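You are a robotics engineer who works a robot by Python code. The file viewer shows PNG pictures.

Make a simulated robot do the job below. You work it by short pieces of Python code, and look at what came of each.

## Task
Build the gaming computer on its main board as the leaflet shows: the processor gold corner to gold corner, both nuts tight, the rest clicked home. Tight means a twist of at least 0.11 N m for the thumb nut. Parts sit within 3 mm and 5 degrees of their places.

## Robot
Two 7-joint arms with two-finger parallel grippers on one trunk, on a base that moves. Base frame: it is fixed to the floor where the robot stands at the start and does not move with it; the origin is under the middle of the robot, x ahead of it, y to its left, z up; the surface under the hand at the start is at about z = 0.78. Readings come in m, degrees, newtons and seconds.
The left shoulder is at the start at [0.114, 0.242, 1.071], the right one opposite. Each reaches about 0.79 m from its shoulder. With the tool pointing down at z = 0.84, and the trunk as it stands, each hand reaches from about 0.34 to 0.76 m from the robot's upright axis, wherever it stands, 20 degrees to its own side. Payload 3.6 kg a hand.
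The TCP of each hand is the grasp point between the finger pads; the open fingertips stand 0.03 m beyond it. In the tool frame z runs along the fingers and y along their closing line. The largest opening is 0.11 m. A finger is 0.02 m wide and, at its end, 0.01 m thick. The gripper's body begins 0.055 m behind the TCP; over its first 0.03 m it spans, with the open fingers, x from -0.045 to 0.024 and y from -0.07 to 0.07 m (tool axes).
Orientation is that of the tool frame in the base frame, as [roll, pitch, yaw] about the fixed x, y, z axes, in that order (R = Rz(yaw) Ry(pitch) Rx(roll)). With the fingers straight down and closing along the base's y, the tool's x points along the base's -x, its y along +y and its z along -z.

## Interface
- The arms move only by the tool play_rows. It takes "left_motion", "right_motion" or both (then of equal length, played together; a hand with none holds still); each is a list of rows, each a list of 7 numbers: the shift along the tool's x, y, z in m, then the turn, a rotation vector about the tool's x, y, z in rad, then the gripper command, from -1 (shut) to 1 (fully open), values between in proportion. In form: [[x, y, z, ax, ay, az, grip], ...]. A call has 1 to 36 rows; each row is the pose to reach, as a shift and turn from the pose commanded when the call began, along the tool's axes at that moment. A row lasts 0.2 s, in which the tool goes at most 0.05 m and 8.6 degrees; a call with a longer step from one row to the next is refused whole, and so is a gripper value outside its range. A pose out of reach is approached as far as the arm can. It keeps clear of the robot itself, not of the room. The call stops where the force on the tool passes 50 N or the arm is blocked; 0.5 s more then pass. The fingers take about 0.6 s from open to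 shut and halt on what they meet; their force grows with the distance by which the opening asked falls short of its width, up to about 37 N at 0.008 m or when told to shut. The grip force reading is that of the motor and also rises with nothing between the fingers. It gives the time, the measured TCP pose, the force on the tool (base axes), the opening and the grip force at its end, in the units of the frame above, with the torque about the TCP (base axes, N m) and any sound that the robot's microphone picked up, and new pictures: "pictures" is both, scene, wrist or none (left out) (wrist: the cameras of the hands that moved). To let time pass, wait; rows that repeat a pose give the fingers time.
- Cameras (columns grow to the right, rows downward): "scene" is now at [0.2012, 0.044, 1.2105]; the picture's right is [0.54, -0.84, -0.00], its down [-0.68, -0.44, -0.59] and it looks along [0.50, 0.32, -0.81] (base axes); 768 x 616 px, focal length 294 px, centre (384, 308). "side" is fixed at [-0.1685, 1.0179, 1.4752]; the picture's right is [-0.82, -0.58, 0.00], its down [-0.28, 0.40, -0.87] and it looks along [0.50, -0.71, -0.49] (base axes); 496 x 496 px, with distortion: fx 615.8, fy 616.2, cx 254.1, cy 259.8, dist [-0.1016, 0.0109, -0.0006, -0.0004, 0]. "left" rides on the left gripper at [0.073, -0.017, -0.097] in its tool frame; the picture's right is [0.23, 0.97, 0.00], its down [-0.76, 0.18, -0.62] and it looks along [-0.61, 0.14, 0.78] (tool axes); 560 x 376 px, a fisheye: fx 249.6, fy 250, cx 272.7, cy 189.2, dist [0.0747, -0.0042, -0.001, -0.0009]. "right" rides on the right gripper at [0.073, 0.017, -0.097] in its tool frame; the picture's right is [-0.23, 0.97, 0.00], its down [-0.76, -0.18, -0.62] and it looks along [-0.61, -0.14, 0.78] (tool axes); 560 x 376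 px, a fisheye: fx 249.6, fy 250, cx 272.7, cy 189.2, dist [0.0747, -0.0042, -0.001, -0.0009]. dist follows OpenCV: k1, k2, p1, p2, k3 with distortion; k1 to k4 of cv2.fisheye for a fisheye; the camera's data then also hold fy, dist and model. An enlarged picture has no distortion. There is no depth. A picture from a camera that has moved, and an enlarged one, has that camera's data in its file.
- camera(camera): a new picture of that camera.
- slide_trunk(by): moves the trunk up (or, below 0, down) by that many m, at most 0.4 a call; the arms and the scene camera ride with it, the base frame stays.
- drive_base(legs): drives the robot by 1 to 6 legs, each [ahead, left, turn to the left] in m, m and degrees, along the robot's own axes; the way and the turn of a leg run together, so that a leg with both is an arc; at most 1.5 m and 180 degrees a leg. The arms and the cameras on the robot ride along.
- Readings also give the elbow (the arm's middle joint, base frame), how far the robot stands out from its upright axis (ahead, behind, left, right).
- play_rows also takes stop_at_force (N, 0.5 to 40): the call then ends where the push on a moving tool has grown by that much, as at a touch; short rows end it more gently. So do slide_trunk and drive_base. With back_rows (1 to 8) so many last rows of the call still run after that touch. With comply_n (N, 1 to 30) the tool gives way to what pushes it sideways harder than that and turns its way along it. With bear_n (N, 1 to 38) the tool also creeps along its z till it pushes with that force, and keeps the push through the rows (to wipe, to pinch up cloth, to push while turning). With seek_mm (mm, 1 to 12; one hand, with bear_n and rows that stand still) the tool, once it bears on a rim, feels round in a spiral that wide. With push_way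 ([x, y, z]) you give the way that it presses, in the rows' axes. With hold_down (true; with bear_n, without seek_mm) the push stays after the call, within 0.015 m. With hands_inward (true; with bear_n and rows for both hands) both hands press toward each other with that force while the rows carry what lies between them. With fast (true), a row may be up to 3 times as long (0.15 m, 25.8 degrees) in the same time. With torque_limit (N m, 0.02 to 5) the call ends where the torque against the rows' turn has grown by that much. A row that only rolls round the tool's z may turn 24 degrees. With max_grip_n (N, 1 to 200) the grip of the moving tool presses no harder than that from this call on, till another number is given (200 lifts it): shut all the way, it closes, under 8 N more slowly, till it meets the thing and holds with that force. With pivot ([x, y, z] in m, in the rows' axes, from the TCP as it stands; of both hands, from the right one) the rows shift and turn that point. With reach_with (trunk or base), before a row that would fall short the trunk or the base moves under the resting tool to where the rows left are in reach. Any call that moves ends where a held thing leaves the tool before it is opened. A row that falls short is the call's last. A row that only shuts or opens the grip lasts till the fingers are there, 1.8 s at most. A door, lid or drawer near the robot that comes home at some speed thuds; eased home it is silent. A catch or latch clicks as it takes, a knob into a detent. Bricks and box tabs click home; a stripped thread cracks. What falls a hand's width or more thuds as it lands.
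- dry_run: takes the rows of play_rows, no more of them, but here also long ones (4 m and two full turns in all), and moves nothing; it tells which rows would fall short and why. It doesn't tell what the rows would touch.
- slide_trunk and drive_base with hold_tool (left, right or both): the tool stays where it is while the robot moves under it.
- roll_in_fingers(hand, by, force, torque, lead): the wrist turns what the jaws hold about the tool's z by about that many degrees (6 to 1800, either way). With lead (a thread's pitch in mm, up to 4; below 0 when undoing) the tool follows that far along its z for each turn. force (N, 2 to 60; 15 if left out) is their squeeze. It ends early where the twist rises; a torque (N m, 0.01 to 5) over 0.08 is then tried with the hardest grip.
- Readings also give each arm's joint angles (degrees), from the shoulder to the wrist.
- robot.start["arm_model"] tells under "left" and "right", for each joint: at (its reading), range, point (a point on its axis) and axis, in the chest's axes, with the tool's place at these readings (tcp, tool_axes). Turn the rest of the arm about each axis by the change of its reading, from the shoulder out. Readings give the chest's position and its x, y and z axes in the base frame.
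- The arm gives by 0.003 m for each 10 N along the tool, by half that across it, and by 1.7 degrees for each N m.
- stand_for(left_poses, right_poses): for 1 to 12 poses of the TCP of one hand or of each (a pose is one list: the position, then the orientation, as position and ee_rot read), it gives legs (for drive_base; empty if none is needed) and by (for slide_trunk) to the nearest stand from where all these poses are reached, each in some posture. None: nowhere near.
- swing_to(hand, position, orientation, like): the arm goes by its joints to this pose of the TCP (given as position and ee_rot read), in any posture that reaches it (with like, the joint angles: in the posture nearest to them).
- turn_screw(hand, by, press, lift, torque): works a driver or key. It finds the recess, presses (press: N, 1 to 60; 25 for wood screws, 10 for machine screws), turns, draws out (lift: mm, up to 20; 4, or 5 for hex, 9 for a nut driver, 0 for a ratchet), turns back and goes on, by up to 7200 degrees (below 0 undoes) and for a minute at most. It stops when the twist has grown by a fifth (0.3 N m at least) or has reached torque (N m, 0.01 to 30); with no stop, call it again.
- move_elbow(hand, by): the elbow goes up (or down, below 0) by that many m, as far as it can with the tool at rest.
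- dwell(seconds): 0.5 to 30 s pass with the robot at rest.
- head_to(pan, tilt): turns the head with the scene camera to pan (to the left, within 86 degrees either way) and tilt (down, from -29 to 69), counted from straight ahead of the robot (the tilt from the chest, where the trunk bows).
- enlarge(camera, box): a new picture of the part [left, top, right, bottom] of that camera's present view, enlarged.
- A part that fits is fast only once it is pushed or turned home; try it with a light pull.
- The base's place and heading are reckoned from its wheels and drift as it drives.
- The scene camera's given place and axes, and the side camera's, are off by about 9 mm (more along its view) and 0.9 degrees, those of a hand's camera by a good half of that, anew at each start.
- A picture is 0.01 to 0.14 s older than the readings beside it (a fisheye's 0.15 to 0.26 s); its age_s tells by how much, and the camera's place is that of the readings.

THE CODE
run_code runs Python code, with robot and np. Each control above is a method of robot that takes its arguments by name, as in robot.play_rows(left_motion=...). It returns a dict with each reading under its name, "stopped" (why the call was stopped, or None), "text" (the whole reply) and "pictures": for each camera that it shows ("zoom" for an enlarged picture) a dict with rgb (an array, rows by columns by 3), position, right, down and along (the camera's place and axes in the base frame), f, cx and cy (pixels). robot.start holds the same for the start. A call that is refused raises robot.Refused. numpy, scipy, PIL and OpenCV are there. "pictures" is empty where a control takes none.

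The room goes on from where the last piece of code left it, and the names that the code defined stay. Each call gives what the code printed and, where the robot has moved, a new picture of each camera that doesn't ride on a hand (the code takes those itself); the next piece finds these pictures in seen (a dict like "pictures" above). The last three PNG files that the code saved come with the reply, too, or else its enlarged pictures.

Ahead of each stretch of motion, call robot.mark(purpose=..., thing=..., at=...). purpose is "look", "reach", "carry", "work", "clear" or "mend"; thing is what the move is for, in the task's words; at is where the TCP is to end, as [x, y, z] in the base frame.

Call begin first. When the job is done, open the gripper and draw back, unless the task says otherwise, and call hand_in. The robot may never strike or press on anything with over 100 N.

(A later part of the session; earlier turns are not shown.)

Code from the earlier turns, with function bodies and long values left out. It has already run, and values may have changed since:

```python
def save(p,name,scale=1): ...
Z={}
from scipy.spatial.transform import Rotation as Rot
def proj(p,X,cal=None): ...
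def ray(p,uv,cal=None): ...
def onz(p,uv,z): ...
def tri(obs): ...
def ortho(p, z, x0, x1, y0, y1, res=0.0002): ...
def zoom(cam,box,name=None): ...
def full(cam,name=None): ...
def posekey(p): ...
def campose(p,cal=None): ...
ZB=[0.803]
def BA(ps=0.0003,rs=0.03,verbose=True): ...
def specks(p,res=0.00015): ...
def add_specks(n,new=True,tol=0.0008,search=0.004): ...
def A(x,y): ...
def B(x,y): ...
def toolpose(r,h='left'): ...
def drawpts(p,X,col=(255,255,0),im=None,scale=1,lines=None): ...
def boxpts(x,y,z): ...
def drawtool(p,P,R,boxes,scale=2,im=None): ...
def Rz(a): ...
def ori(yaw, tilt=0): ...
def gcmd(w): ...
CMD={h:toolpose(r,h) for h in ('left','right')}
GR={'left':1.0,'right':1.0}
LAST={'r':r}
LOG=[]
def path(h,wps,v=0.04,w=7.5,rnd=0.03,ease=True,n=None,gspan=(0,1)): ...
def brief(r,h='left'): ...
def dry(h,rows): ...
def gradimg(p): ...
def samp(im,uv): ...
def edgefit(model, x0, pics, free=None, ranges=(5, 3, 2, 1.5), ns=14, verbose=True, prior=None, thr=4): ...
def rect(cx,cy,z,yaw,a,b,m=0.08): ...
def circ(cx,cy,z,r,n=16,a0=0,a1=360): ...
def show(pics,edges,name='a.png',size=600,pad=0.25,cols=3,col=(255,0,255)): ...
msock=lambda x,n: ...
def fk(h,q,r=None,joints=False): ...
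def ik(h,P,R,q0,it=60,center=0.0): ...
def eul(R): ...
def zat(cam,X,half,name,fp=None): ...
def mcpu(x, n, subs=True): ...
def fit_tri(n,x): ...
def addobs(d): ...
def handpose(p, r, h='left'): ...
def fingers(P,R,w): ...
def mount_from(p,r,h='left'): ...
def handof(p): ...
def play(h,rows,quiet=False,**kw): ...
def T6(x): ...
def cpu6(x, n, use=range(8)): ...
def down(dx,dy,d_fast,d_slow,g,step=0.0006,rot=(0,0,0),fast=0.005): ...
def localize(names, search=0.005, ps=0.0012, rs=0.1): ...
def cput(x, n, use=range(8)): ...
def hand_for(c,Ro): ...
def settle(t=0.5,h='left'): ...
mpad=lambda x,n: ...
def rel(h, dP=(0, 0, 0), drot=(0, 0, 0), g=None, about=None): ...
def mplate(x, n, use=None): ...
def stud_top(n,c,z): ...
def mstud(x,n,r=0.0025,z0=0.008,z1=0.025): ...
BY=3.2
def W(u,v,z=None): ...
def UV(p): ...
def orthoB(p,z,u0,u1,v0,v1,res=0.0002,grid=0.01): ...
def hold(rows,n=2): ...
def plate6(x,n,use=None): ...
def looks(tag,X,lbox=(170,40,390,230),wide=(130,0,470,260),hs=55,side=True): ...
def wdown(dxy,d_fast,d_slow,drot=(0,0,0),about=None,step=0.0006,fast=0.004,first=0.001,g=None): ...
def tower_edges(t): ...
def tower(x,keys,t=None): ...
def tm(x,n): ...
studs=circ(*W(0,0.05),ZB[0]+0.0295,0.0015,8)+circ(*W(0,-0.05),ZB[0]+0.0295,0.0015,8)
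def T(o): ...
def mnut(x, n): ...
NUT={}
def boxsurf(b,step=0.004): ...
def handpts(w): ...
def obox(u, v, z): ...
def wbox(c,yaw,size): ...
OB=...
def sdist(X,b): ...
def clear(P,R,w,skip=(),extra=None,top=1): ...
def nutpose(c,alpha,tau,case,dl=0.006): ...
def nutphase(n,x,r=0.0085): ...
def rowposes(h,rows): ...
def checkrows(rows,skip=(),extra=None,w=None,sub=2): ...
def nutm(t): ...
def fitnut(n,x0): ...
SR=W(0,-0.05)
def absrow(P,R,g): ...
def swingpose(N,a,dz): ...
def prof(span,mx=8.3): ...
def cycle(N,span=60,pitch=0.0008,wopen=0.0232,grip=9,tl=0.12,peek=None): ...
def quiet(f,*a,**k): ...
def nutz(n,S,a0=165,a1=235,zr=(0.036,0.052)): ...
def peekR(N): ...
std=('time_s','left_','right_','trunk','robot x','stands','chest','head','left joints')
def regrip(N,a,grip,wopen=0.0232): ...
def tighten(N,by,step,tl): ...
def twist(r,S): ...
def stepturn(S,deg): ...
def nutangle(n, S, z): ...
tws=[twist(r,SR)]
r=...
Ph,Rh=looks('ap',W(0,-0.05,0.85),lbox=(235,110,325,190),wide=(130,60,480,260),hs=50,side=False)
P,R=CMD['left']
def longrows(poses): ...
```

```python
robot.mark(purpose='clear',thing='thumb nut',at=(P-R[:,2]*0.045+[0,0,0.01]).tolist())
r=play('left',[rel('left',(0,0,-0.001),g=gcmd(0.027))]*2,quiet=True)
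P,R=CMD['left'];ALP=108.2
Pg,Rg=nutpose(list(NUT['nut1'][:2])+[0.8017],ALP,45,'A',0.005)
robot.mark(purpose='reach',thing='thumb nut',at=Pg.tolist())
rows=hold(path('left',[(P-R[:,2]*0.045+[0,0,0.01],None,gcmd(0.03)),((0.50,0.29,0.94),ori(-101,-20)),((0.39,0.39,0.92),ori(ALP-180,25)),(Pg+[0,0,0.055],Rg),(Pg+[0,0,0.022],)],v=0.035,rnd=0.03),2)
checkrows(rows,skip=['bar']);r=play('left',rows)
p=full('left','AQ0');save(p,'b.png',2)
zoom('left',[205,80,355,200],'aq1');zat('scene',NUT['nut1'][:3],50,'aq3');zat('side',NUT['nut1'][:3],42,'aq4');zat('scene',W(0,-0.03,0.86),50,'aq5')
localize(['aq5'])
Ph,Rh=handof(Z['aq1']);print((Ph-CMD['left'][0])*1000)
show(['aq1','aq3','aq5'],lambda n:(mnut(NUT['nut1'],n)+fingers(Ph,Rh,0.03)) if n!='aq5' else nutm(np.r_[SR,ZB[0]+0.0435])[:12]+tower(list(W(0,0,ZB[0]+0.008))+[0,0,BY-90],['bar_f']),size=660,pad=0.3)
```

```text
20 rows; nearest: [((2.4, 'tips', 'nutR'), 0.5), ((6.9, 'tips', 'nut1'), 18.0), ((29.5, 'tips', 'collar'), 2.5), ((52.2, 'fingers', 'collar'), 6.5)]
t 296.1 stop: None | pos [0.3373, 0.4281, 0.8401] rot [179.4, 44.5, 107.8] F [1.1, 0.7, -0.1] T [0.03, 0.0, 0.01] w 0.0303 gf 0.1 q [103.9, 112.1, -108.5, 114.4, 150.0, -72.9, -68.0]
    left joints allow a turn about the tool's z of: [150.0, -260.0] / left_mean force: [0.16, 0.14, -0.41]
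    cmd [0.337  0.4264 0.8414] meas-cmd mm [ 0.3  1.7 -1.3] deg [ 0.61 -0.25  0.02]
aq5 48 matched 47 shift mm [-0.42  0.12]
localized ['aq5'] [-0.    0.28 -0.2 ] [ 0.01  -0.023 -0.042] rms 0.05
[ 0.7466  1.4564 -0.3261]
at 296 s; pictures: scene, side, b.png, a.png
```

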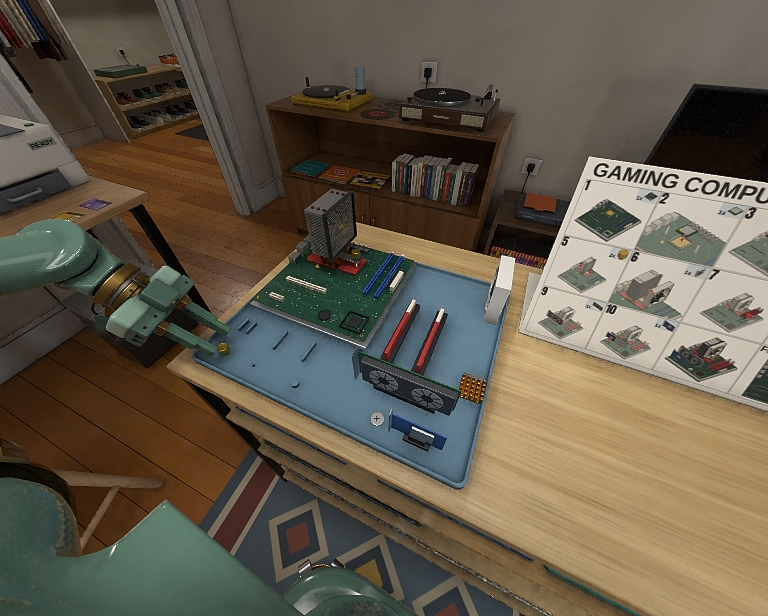

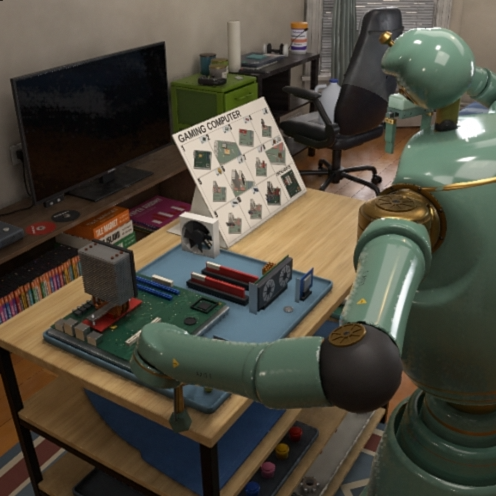

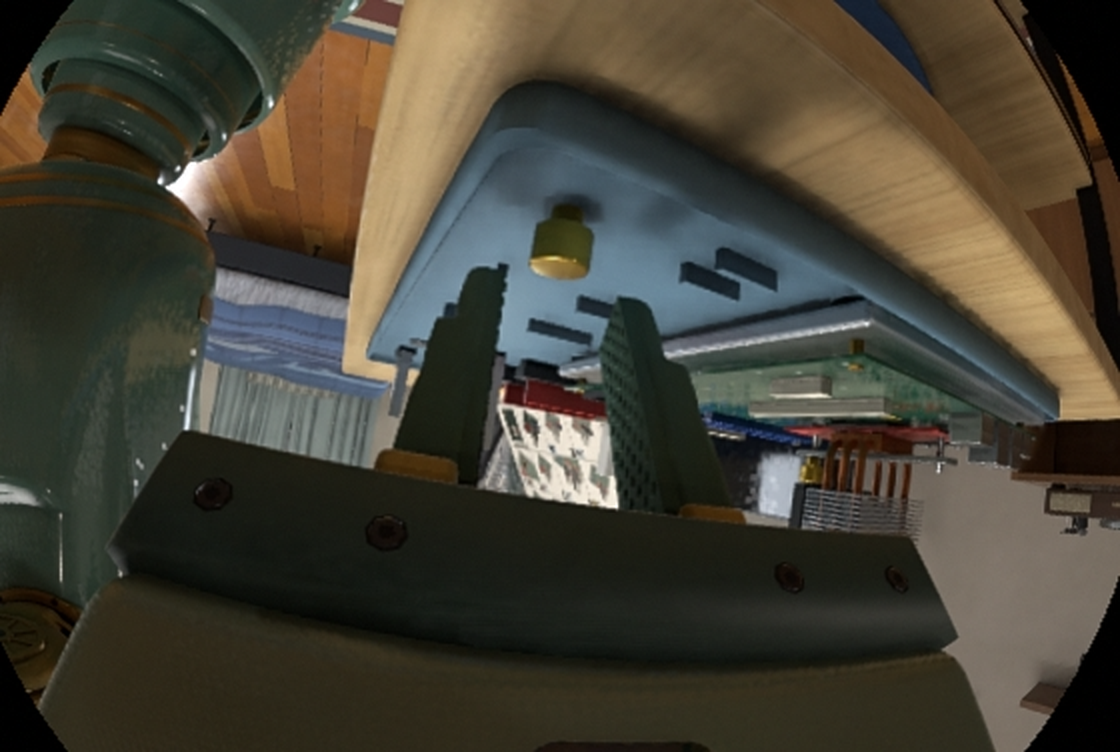

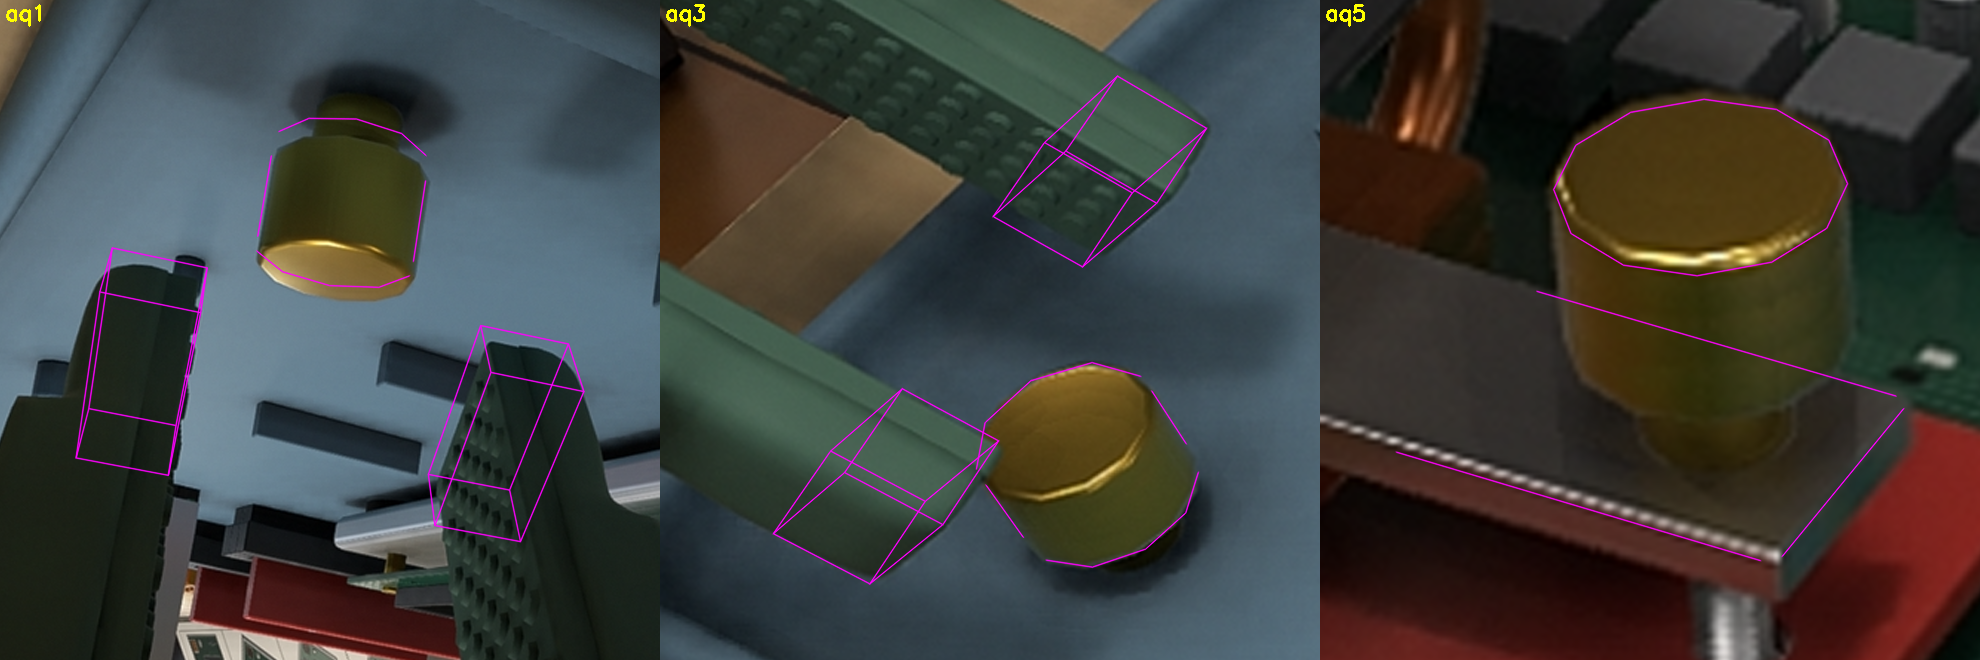

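```python
zoom('left',[390,205,485,260],'aq6');save(np.rot90(Z['aq6']['rgb'],2),'b.png',2)
def mnut2(x,n):
    return mnut(list(x[:3])+[0.0088,0.0127],n)
n1=edgefit(mnut2,NUT['nut1'][:3]+[0,0,0.0017],['aq1'],free=[0,1,2],ranges=(8,5,3),ns=6,prior={0:0.001,1:0.001})
print((n1-NUT['nut1'][:3])*1000)
show(['aq1'],lambda n:mnut2(n1,n)+circ(n1[0],n1[1],n1[2]-0.0187,0.005,10),size=700,pad=0.4)
```

```text
fit [0.3437 0.408  0.8083] {'aq1': (60, 0.46)}
[ 1.138  -1.6641  1.0237]
at 296 s; pictures: b.png, a.png
```

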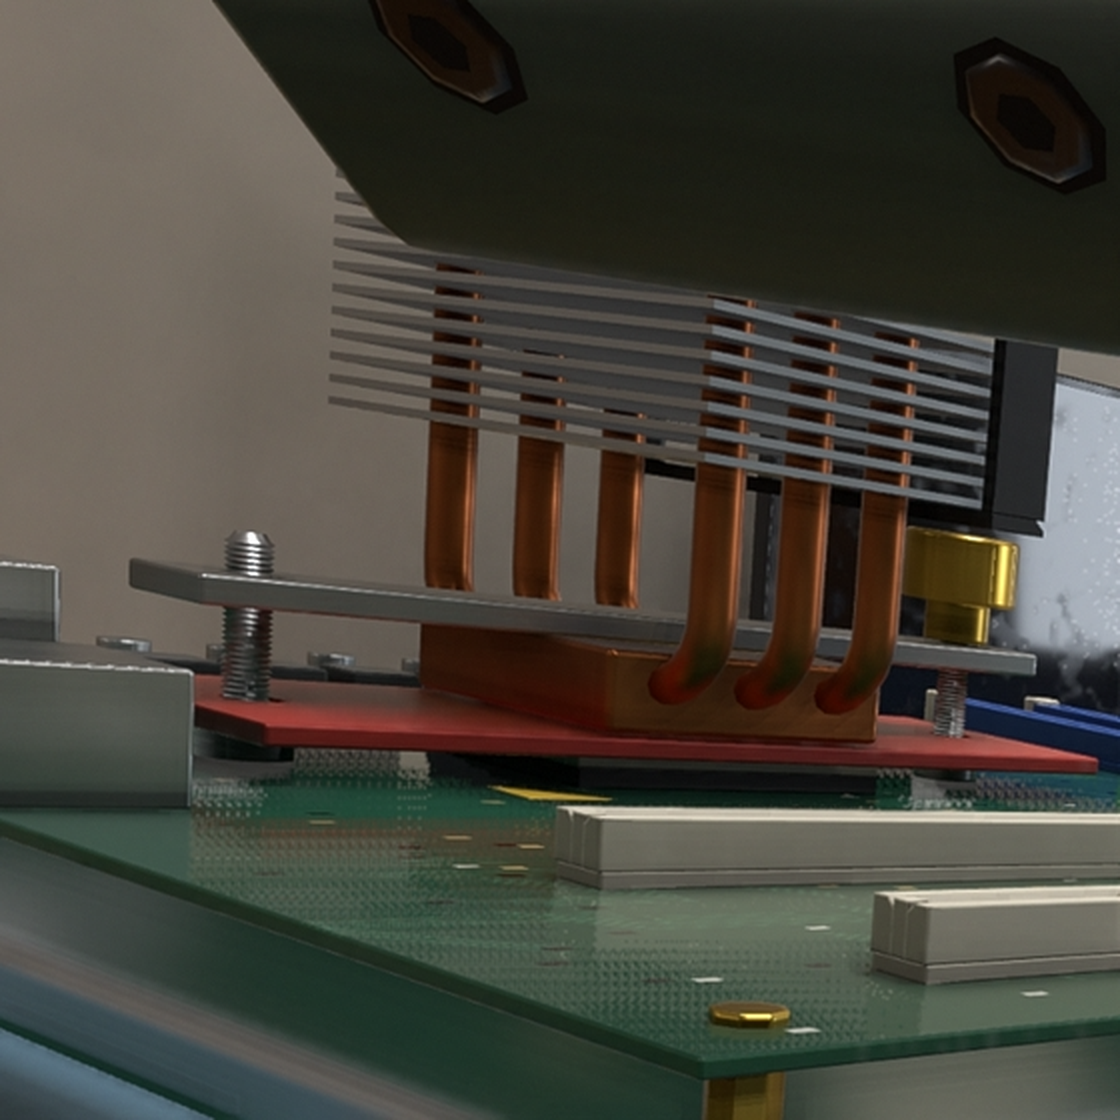

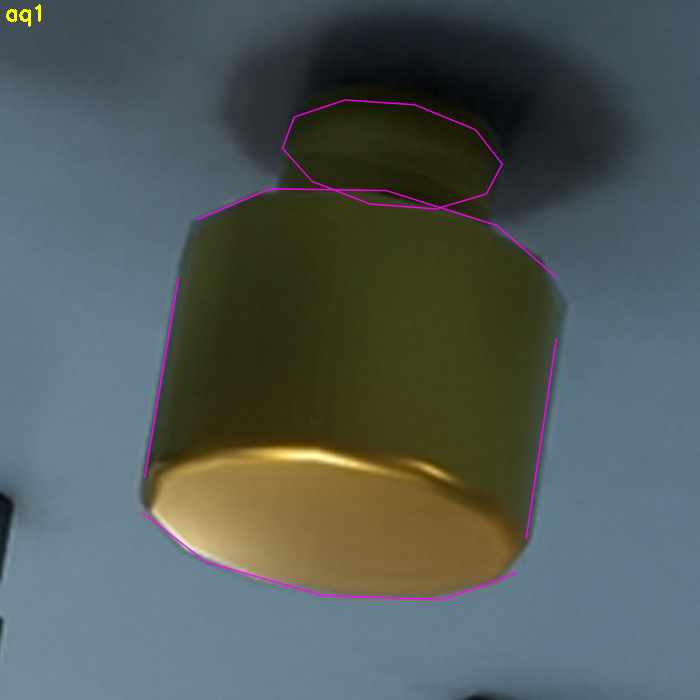

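```python
import inspect
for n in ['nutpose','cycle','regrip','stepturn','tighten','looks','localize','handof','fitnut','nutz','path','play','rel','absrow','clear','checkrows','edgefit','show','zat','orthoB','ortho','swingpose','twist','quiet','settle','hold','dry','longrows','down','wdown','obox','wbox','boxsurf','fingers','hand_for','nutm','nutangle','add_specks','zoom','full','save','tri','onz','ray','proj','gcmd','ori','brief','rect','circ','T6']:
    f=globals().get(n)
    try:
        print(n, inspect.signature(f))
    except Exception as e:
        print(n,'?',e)
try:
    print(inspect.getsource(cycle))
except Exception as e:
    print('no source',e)
print(CMD['left'][0], GR, NUT, n1, ALP)
print(list(OB.keys()))
```

```text
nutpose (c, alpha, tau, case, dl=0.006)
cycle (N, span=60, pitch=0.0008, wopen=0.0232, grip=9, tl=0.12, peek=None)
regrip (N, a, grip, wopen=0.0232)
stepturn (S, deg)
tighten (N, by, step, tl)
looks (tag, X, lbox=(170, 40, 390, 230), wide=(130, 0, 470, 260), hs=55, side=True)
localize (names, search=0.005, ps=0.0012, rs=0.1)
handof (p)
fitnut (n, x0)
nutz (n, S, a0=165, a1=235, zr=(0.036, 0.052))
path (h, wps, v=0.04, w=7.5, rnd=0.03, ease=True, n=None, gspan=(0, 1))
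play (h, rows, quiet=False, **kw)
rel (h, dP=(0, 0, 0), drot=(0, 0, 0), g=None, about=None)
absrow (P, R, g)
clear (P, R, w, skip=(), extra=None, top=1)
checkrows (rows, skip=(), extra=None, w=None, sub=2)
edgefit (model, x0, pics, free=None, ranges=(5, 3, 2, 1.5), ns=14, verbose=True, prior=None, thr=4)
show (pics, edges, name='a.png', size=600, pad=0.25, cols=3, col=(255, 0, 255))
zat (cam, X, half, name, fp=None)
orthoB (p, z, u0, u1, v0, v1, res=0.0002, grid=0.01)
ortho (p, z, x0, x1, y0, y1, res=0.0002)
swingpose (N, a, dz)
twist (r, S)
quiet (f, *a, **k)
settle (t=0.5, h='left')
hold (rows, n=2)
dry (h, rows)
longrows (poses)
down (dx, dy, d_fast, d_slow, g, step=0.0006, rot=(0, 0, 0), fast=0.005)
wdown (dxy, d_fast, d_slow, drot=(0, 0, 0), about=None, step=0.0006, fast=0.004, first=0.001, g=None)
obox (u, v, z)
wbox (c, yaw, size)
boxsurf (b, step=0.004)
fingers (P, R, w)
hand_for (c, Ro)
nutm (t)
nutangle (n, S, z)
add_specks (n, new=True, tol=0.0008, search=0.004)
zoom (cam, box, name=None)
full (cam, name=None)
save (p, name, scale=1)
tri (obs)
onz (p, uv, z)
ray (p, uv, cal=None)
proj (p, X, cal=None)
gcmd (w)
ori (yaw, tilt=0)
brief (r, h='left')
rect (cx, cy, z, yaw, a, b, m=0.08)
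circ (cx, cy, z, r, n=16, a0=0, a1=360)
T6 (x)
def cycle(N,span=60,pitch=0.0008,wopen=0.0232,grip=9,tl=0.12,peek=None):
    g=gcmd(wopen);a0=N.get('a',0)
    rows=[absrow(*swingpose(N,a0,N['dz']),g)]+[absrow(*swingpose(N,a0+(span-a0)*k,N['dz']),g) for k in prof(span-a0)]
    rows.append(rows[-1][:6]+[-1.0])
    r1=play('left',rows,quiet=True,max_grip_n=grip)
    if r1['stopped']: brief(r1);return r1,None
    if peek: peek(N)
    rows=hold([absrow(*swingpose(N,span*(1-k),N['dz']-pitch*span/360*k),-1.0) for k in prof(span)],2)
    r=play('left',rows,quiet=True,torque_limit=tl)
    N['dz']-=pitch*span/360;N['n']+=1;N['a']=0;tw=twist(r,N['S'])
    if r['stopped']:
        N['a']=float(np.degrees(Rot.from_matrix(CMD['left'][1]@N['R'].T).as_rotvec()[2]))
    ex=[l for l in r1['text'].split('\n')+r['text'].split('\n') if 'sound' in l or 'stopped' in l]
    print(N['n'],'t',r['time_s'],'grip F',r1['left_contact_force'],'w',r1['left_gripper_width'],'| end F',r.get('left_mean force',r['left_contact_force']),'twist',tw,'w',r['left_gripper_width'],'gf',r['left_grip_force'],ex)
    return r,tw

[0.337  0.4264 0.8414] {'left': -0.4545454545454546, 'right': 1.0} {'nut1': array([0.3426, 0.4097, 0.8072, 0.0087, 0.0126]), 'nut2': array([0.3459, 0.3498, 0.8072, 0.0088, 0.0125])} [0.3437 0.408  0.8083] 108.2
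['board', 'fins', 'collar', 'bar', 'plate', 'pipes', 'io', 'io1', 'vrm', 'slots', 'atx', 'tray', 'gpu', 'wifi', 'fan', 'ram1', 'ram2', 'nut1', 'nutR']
at 296 s; pictures: none, as the robot has not moved
```

```python
for i,l in enumerate(LOG):
    r=l[3]
    if 22<=i<=35: print(i,r['time_s'],len(l[1]),l[2],r['stopped'],np.round(l[4][0],4),r['left_ee_rot'],r['left_gripper_width'],r['left_contact_force'])
print(Pg,Ph,np.round(np.degrees(Rot.from_matrix(Rh@Rg.T).as_rotvec()),2))
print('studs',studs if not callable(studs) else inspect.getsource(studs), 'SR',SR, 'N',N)
p=full('left','w0');save(p,'a.png',2)
zoom('left',[170,40,390,230],'ar1');save(Z['ar1'],'b.png')
zat('side',NUT['nut1'][:3]+[0,0,0.02],40,'ar4');save(Z['ar4'],'c.png')
```

```text
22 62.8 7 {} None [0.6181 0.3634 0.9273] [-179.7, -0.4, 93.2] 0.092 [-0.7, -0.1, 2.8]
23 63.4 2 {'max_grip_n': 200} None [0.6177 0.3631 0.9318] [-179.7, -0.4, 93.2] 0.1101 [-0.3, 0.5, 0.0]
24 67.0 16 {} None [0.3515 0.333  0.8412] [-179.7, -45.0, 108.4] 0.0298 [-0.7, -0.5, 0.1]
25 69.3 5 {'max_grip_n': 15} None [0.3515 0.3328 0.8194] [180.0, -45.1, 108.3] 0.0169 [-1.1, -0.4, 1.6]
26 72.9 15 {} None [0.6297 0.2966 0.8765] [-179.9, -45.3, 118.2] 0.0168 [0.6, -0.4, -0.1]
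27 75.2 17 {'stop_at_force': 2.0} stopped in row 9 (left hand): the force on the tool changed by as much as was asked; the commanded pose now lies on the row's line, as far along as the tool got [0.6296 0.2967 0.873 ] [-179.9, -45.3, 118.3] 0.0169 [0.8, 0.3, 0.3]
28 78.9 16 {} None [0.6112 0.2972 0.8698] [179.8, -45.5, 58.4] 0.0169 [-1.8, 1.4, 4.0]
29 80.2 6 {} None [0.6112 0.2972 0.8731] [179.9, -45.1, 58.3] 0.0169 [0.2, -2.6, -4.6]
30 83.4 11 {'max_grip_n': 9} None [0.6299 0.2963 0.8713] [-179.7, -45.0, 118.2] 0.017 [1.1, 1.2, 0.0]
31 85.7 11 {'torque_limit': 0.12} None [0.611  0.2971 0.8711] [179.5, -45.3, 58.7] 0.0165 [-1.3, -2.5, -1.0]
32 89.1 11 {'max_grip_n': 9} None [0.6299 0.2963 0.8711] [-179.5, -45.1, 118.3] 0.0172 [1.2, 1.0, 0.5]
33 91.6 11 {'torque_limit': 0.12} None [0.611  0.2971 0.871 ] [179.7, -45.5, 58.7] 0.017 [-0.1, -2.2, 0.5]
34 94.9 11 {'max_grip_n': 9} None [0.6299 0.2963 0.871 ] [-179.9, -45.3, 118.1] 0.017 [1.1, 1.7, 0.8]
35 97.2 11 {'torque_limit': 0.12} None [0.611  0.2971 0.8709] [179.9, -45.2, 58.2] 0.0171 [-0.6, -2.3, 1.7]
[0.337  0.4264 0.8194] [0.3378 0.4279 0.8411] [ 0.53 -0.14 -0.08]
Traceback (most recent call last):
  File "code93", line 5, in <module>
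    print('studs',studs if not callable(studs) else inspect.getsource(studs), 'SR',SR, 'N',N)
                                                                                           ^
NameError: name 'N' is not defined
at 296 s; pictures: none, as the robot has not moved
```

```python
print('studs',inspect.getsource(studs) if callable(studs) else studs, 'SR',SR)
p=full('left','w0');save(p,'a.png',2)
zoom('left',[170,40,390,230],'ar1');save(Z['ar1'],'b.png')
zat('side',NUT['nut1'][:3]+[0,0,0.02],40,'ar4');save(Z['ar4'],'c.png')
```

```text
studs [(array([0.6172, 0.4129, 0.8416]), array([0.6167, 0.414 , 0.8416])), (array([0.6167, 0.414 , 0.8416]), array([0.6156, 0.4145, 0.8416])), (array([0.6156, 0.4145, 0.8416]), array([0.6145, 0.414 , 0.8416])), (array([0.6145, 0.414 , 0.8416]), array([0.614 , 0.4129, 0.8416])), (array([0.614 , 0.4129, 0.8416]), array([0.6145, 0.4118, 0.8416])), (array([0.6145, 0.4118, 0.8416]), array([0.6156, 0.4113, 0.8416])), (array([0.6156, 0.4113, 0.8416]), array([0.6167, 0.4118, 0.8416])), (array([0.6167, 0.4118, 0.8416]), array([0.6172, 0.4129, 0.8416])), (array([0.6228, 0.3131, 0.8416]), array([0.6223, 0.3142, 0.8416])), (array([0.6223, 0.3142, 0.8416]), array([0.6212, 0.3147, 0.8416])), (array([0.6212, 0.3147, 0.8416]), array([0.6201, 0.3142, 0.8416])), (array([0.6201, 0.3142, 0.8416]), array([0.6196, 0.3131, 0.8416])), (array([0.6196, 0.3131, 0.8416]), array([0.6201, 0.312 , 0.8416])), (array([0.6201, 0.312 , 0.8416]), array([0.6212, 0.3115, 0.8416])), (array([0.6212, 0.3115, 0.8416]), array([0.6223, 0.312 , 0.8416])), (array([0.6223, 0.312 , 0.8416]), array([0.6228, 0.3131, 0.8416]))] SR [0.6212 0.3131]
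at 296 s; pictures: a.png, b.png, c.png
```

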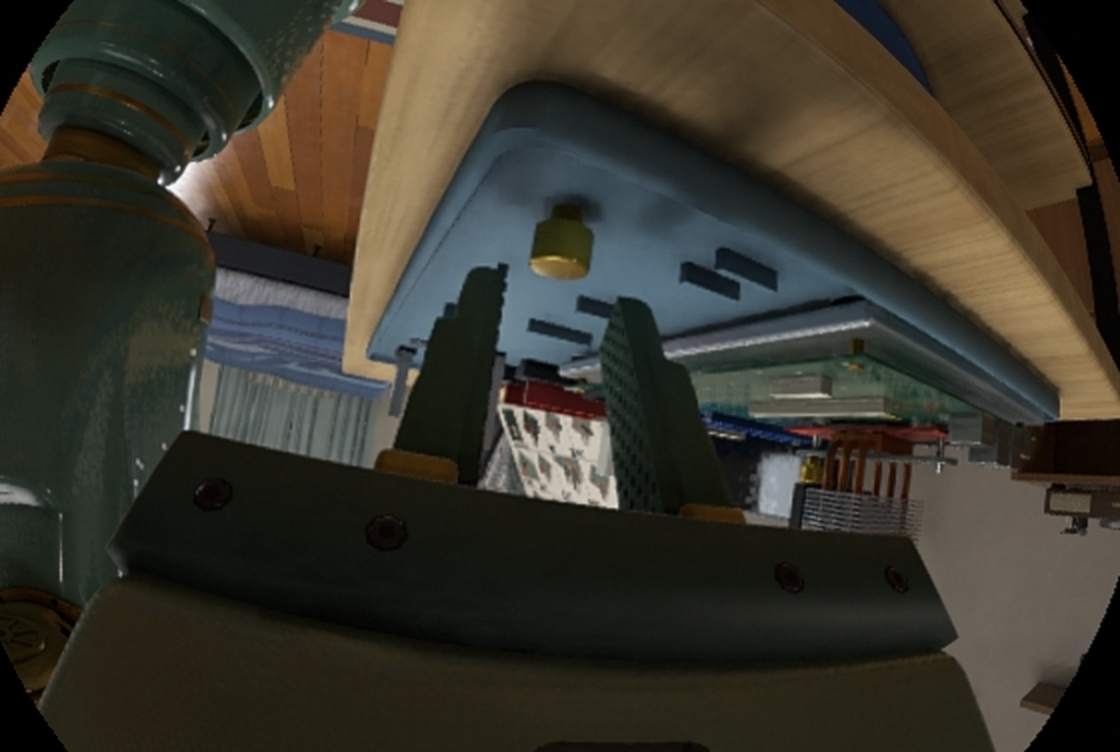

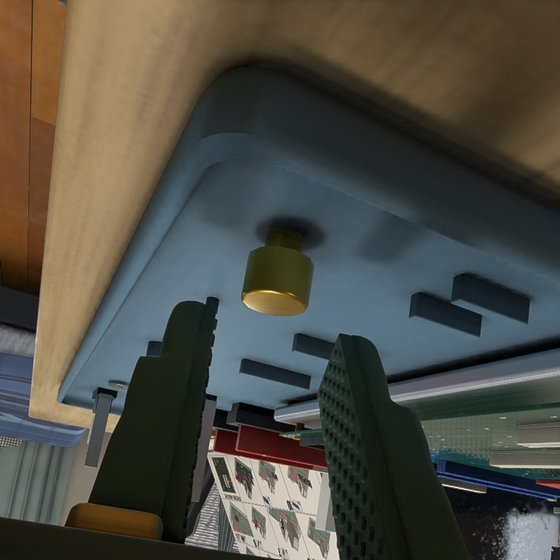

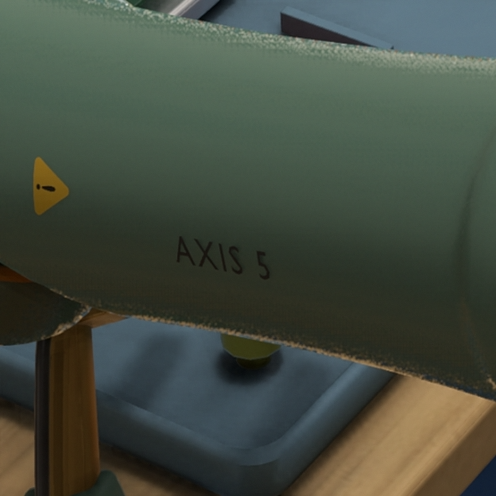

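```python
Ph,Rh=handof(Z['ar1'])
t=edgefit(mnut2,list(n1),['ar1'],ranges=(8,5,3,2),ns=5)
show(['ar1'],mnut2(t,'ar1'),'a.png',pad=1.0)
print('nut top in tool',np.round(Rh.T@(t-Ph)*1000,2))
c=t-[0,0,0.0055]
print('nut grip centre in tool',np.round(Rh.T@(c-Ph)*1000,2))
# wanted: grip centre at tool (0,0.0004,0.025)
d=c-(Ph+Rh@np.array([0,0.0004,0.025]));print('move',np.round(d*1000,2))
for zt in (0.8062,0.8072,0.8083):
    t2=edgefit(mnut2,list(t[:2])+[zt],['ar1'],free=[0,1],ranges=(8,5,3,2),ns=5)
    c=t2-[0,0,0.0055];print(zt,np.round((c-(Ph+Rh@np.array([0,0.0004,0.025])))*1000,2))
print([k for k in Z.keys()])
```

```text
fit [0.3438 0.4077 0.8081] {'ar1': (50, 0.21)}
nut top in tool [ 8.06 -0.73 38.3 ]
nut grip centre in tool [11.91 -0.75 42.22]
move [  0.12  -3.73 -20.64]
fit [0.3453 0.4038 0.8062] {'ar1': (43, 0.76)}
0.8062 [  1.61  -7.56 -22.53]
fit [0.3446 0.4057 0.8072] {'ar1': (50, 0.49)}
0.8072 [  0.89  -5.69 -21.53]
fit [0.3437 0.4081 0.8083] {'ar1': (50, 0.31)}
0.8083 [ -0.06  -3.31 -20.43]
['b1', 'b2', 'b3', 'b4', 's1', 's2', 'h1', 'h2', 'h3', 'La', 'Lb', 'Lc', 'Ld', 'Le', 'Ra', 'Rb', 'Rc', 's3', 's4', 's5', 's6', 's7', 's8', 'g1', 'g2', 'leaf', 'leaf2', 'leaf3', 'leaf6', 'leafF', 'h4', 'h5', 'h6', 'h7', 'fanR', 'S2', 't1', 't2', 't3', 't4', 't5', 'C1', 'c1', 'c2', 'c3', 'c4', 'c5', 'c6', 'c7', 'g3', 'C2', 'd1', 'd2', 'd3', 'd4', 'd5', 'e1', 'e2', 'e3', 'e4', 'F1', 'f1', 'f2', 'f3', 'f4', 'f5', 'f6', 'f7', 'f8', 'i1', 'i2', 'i3', 'i4', 'j1', 'j2', 'j3', 'k1', 'k2', 'k3', 'm1', 'm2', 'm3', 'm4', 'm5', 'n1', 'n2', 'n3', 'n4', 'o1', 'o2', 'o3', 'o4', 'p1', 'p2', 'Q0', 'q1', 'q2', 'q3', 'q4', 'q5', 'q6', 'r1', 'r2', 'r3', 'u1', 'u2', 'u3', 'u4', 'v1', 'v2', 'v3', 'v4', 'W0', 'w1', 'w3', 'w5', 'w6', 'x1', 'x2', 'x3', 'x5', 'y1', 'y2', 'y3', 'y4', 'y5', 'y6', 'z1',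 'z2', 'z3', 'z4', 'z5', 'z6', 'aa1', 'aa2', 'aa3', 'aa4', 'aa5', 'aa6', 'ab1', 'ab2', 'ab3', 'ab4', 'ab5', 'ab6', 'ab7', 'ab8', 'AC0', 'ac1', 'ac3', 'ac4', 'ac5', 'ac6', 'ac2', 'ad1', 'ad2', 'ad4', 'ae1', 'ae2', 'ae3', 'ae4', 'af1', 'af2', 'af3', 'ag1', 'ag2', 'ag3', 'ah1', 'ah2', 'ah3', 'ai1', 'ai2', 'ai3', 'aj1', 'aj2', 'aj3', 'nr4', 'nr5', 'nr6', 'nr7', 'nr9', 'nr12', 'nr15', 'nr18', 'nr21', 'nr24', 'nr27', 'nr30', 'nr33', 'ak1', 'ak2', 'ak3', 'al1', 'al2', 'am1', 'am2', 'am3', 'am5', 'an1', 'an2', 'an3', 'ao1', 'ao2', 'ao3', 'ap1', 'ap2', 'ap3', 'AQ0', 'aq1', 'aq3', 'aq4', 'aq5', 'aq6', 'w0', 'ar1', 'ar4']
at 296 s; pictures: a.png
```

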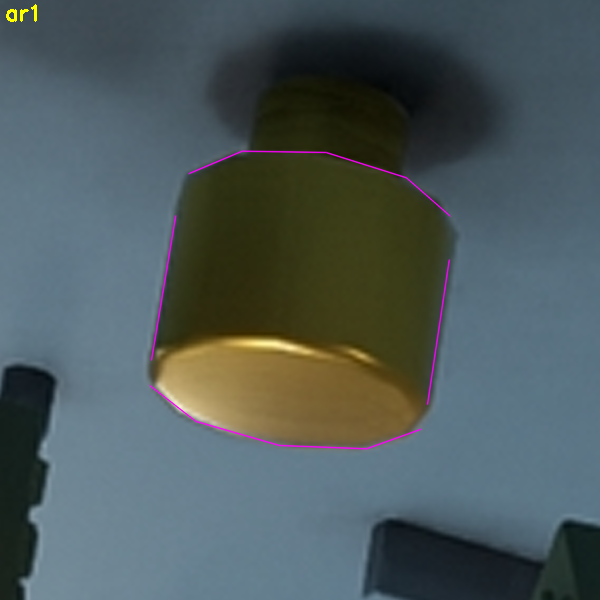

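```python
d=np.array([-0.0002,-0.0030,-0.0206])
robot.mark(purpose='reach',thing='thumb nut',at=[float(a) for a in CMD['left'][0]+d])
rows=[rel('left',(d[0]*min(1,k*1.5),d[1]*min(1,k*1.5),d[2]*k)) for k in (0.2,0.55,0.85,1.0)]
rows.append(rows[-1][:6]+[-1.0])
r=play('left',rows,max_grip_n=15)
zoom('left',[170,40,390,230],'as1');Ph,Rh=handof(Z['as1'])
x0=Ph+Rh@np.array([0,0,0.025])+[0,0,0.0055]
show(['as1'],mnut2(x0,'as1'),'a.png',pad=1.0)
zat('scene',NUT['nut1'][:3]+[0,0,0.01],30,'as3');save(Z['as3'],'b.png')
```

```text
t 298.1 stop: None | pos [0.3364, 0.4237, 0.8202] rot [179.7, 44.7, 107.8] F [-2.0, -0.8, -0.3] T [-0.01, 0.01, -0.02] w 0.017 gf 9.5 q [103.7, 110.5, -112.5, 113.3, 148.9, -68.9, -72.0]
    left joints allow a turn about the tool's z of: [140.0, -260.0]
    cmd [0.3368 0.4234 0.8208] meas-cmd mm [-0.4  0.3 -0.6] deg [ 0.35 -0.11 -0.19]
at 298 s; pictures: scene, side, a.png, b.png
```

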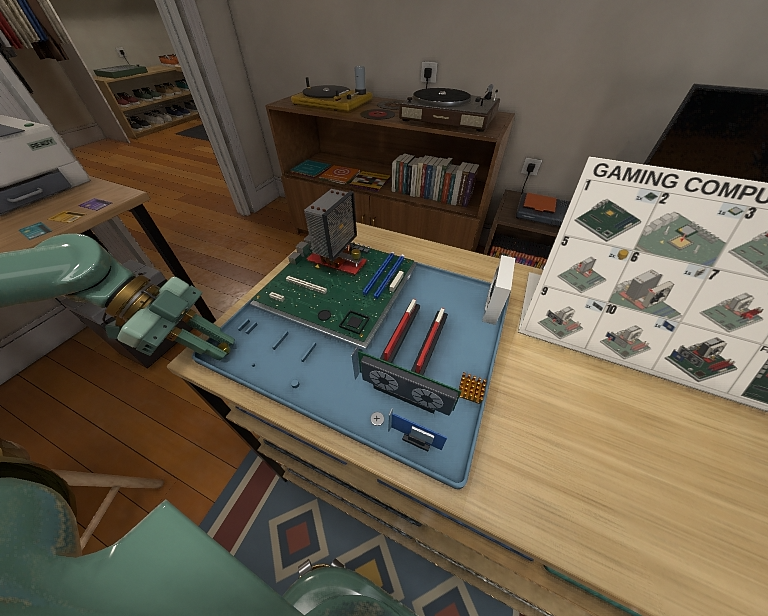

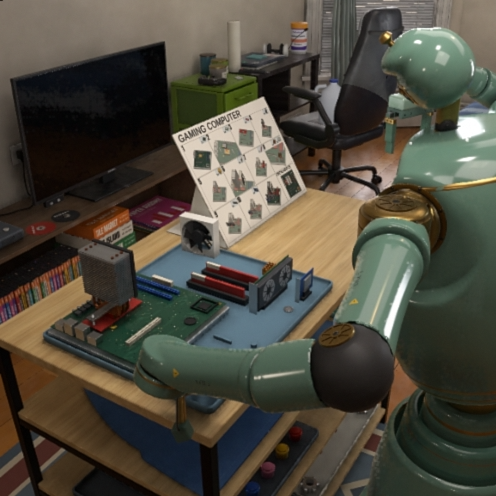

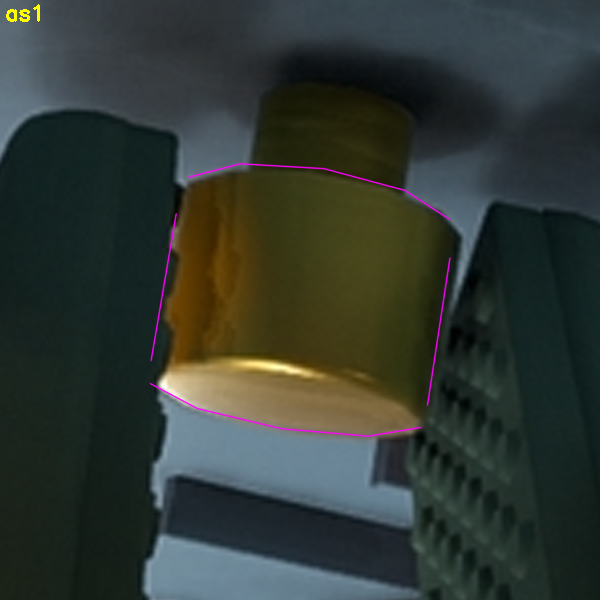

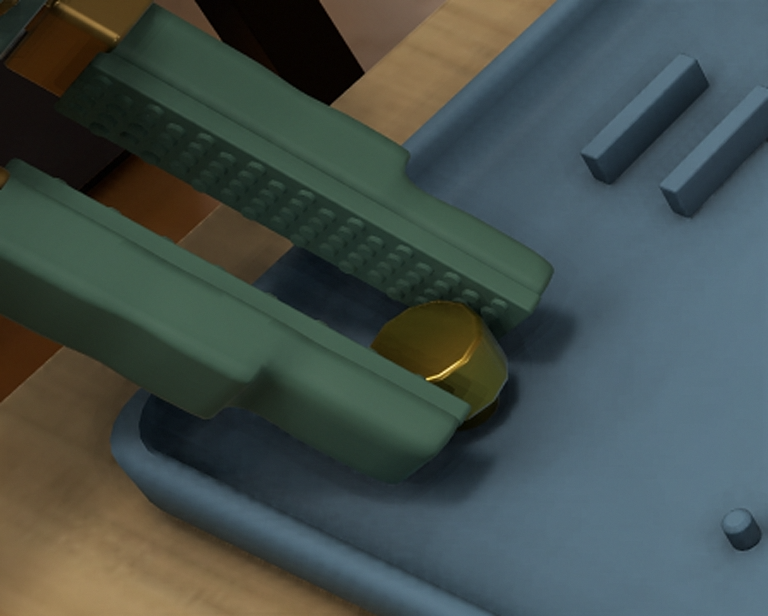

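```python
zoom('left',[170,40,390,230],'as1');Ph,Rh=handof(Z['as1'])
t=edgefit(mnut2,list(Ph+Rh@np.array([0,0,0.025])+[0,0,0.0055]),['as1'],ranges=(10,6,3,2),ns=5)
show(['as1'],mnut2(t,'as1'),'a.png',pad=1.0)
NT=Rh.T@(t-Ph);print('nut top in tool',NT*1000)
zat('scene',NUT['nut1'][:3]+[0,0,0.01],30,'as3');save(Z['as3'],'b.png')
for k in ['ad1','ae1']:
    P_,R_=handof(Z[k]);t_=edgefit(mnut2,list(P_+R_@np.array([0,0,0.025])+[0,0,0.0055]),[k],ranges=(10,6,3,2),ns=5);print(k,R_.T@(t_-P_)*1000)
```

```text
fit [0.3436 0.4064 0.8078] {'as1': (47, 0.2)}
nut top in tool [-4.2238  0.5091 21.3413]
fit [0.3464 0.3498 0.8083] {'ad1': (33, 0.68)}
ad1 [ 5.0181  0.1876 20.6966]
fit [0.6202 0.3122 0.863 ] {'ae1': (34, 0.65)}
ae1 [ 3.8717  0.7613 22.3893]
at 298 s; pictures: a.png, b.png
```

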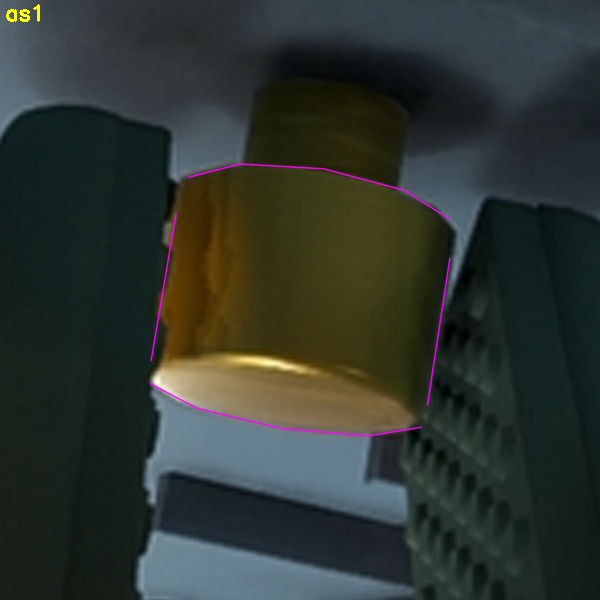

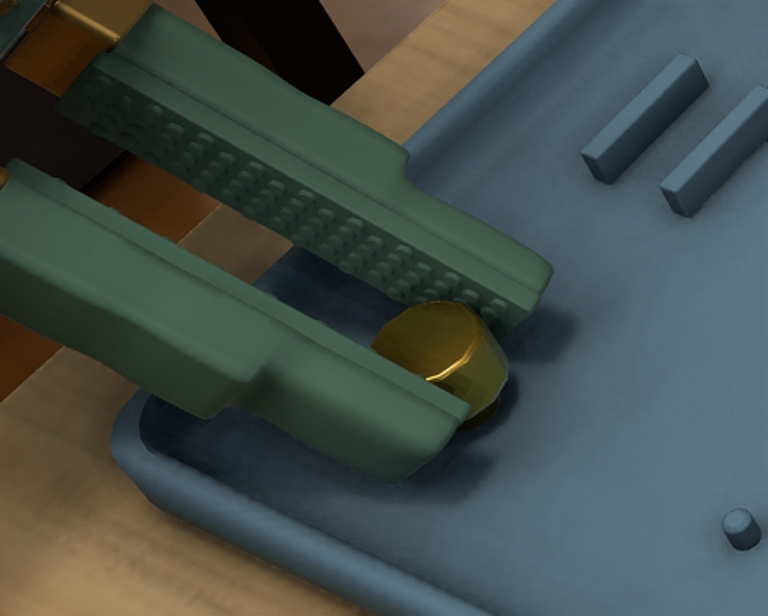

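```python
OB.pop('nut1',None)
SL=W(0,0.05);A0=155+BY
def nh(top,al): 
    R=ori(al+180,45);return np.array(top)-R@NT,R
P1,R1=nh(np.r_[SL,ZB[0]+0.0535],A0)
P0,R0=CMD['left']
# held nut points in the tool frame
an=np.linspace(0,2*np.pi,16,endpoint=False)
pts=np.vstack([np.c_[r*np.cos(an),r*np.sin(an),np.full(16,-z)] for r,z in((.0088,0),(.0088,.0127),(.0047,.0187))])
NX=NT+pts@R0
wps=[(P0+[0,0,0.02],R0),(P0+[0.03,0.005,0.065],ori(ALP+180+8,45)),(P1+np.r_[Rz(BY)[:2,:2]@[-0.05,0.012],0.012],ori(A0+180-4,45)),(P1,R1)]
rows=hold(path('left',wps,v=0.035,rnd=0.02),2)
checkrows(rows,skip=[('held','tray')],extra=NX,w=0.017);dry('left',rows)
for al in (155,140,125,110,95):
    P,R=nh(np.r_[SL,ZB[0]+0.0435],al+BY);print(al,clear(P,R,0.0232,top=3))
```

```text
13 rows; nearest: [((6.7, 'tips', 'fins'), 11.0), ((9.1, 'tips', 'tray'), 0.5), ((44.2, 'held', 'board'), 5.0), ((51.7, 'tips', 'board'), 4.0)]
every row is in reach
155 [(4.0, 'tips', 'bar'), (4.2, 'tips', 'io'), (5.2, 'tips', 'pipes')]
140 [(4.4, 'tips', 'bar'), (5.5, 'tips', 'io'), (6.1, 'tips', 'pipes')]
125 [(4.1, 'tips', 'bar'), (8.1, 'tips', 'io'), (8.7, 'tips', 'fins')]
110 [(4.0, 'tips', 'bar'), (11.3, 'tips', 'io'), (12.2, 'tips', 'fins')]
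95 [(4.4, 'tips', 'bar'), (14.9, 'tips', 'io'), (17.2, 'tips', 'fins')]
at 298 s; pictures: scene, side
```

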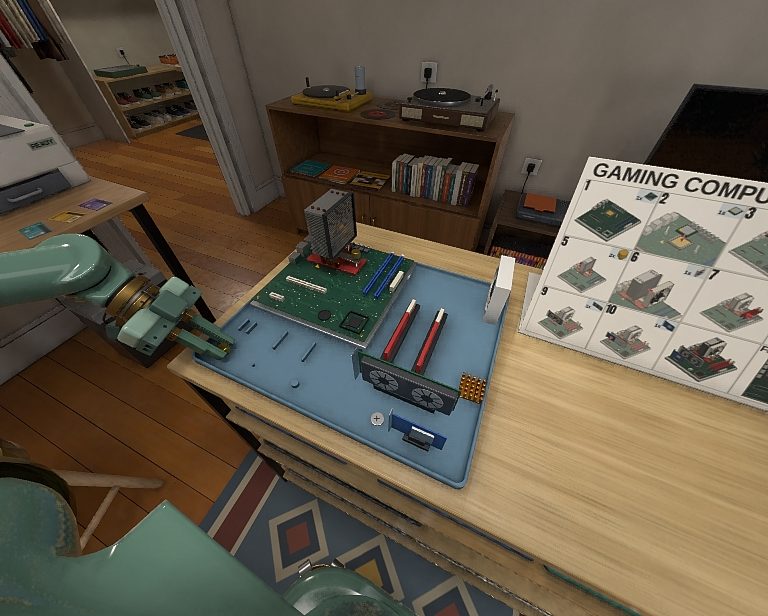

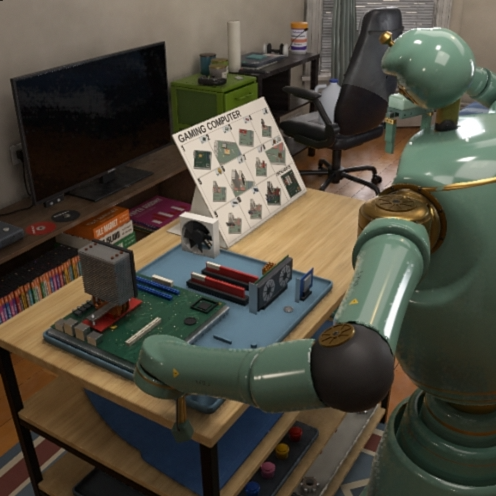

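```python
robot.mark(purpose='carry',thing='thumb nut',at=[float(a) for a in P1])
rows=hold(path('left',wps,v=0.03,rnd=0.015),2)
print(np.round(np.array([R0@np.array(x[:3]) for x in rows[:4]])*1000,1))
r=play('left',rows)
Ph,Rh=looks('at',np.r_[SL,0.85],hs=40)
t=edgefit(mnut2,list(Ph+Rh@NT),['at1'],ranges=(6,3,2),ns=5)
st=circ(SL[0],SL[1],ZB[0]+0.0295,0.0016,8)
show(['at1','at3','at4'],lambda n:mnut2(t,n)+st,'a.png',pad=0.8)
save(Z['at2'],'b.png')
print('nut-stud',np.round((t-np.r_[SL,ZB[0]])*1000,2),'in tool',Rh.T@(t-Ph)*1000)
```

```text
[[ 0.   0.   8.4]
 [ 4.9  0.8 26.8]
 [19.9  3.3 49.9]
 [40.   5.  64.8]]
t 301.2 stop: None | pos [0.5996, 0.418, 0.879] rot [179.5, 45.3, 157.6] F [0.5, 0.6, -0.4] T [-0.01, 0.02, -0.01] w 0.0169 gf 13.7 q [100.9, 79.2, -97.0, 99.8, 98.5, -39.3, 8.2]
    left joints allow a turn about the tool's z of: [180.0, -160.0] / left_mean force: [0.4, 0.35, -0.05]
    cmd [0.5986 0.4192 0.8777] meas-cmd mm [ 1.  -1.2  1.3] deg [ 0.21 -0.41 -0.25]
at1 2 matched 2 shift mm [-1.86 -0.27]
at2 20 matched 19 shift mm [-1.81  0.  ]
localized ['at1', 'at2'] [-0.89 -1.14 -0.31] [ 0.046 -0.001 -0.1  ] rms 0.1
at3 15 matched 15 shift mm [-0.49  0.15]
localized ['at3'] [-0.2   0.19  0.08] [ 0.003 -0.016 -0.035] rms 0.04
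at4 8 matched 7 shift mm [-0.64  0.15]
localized ['at4'] [ 0.93  0.12 -0.5 ] [ 0.015 -0.005 -0.013] rms 0.08
hand [0.5986 0.4174 0.8772] hand-cmd [-0.08 -1.81 -0.49] [ 0.   -0.32 -0.37]
fit [0.6149 0.4116 0.8654] {'at1': (41, 0.2)}
nut-stud [-0.69 -1.34 53.23] in tool [-3.7406  0.8116 20.6716]
at 301 s; pictures: scene, side, a.png, b.png
```

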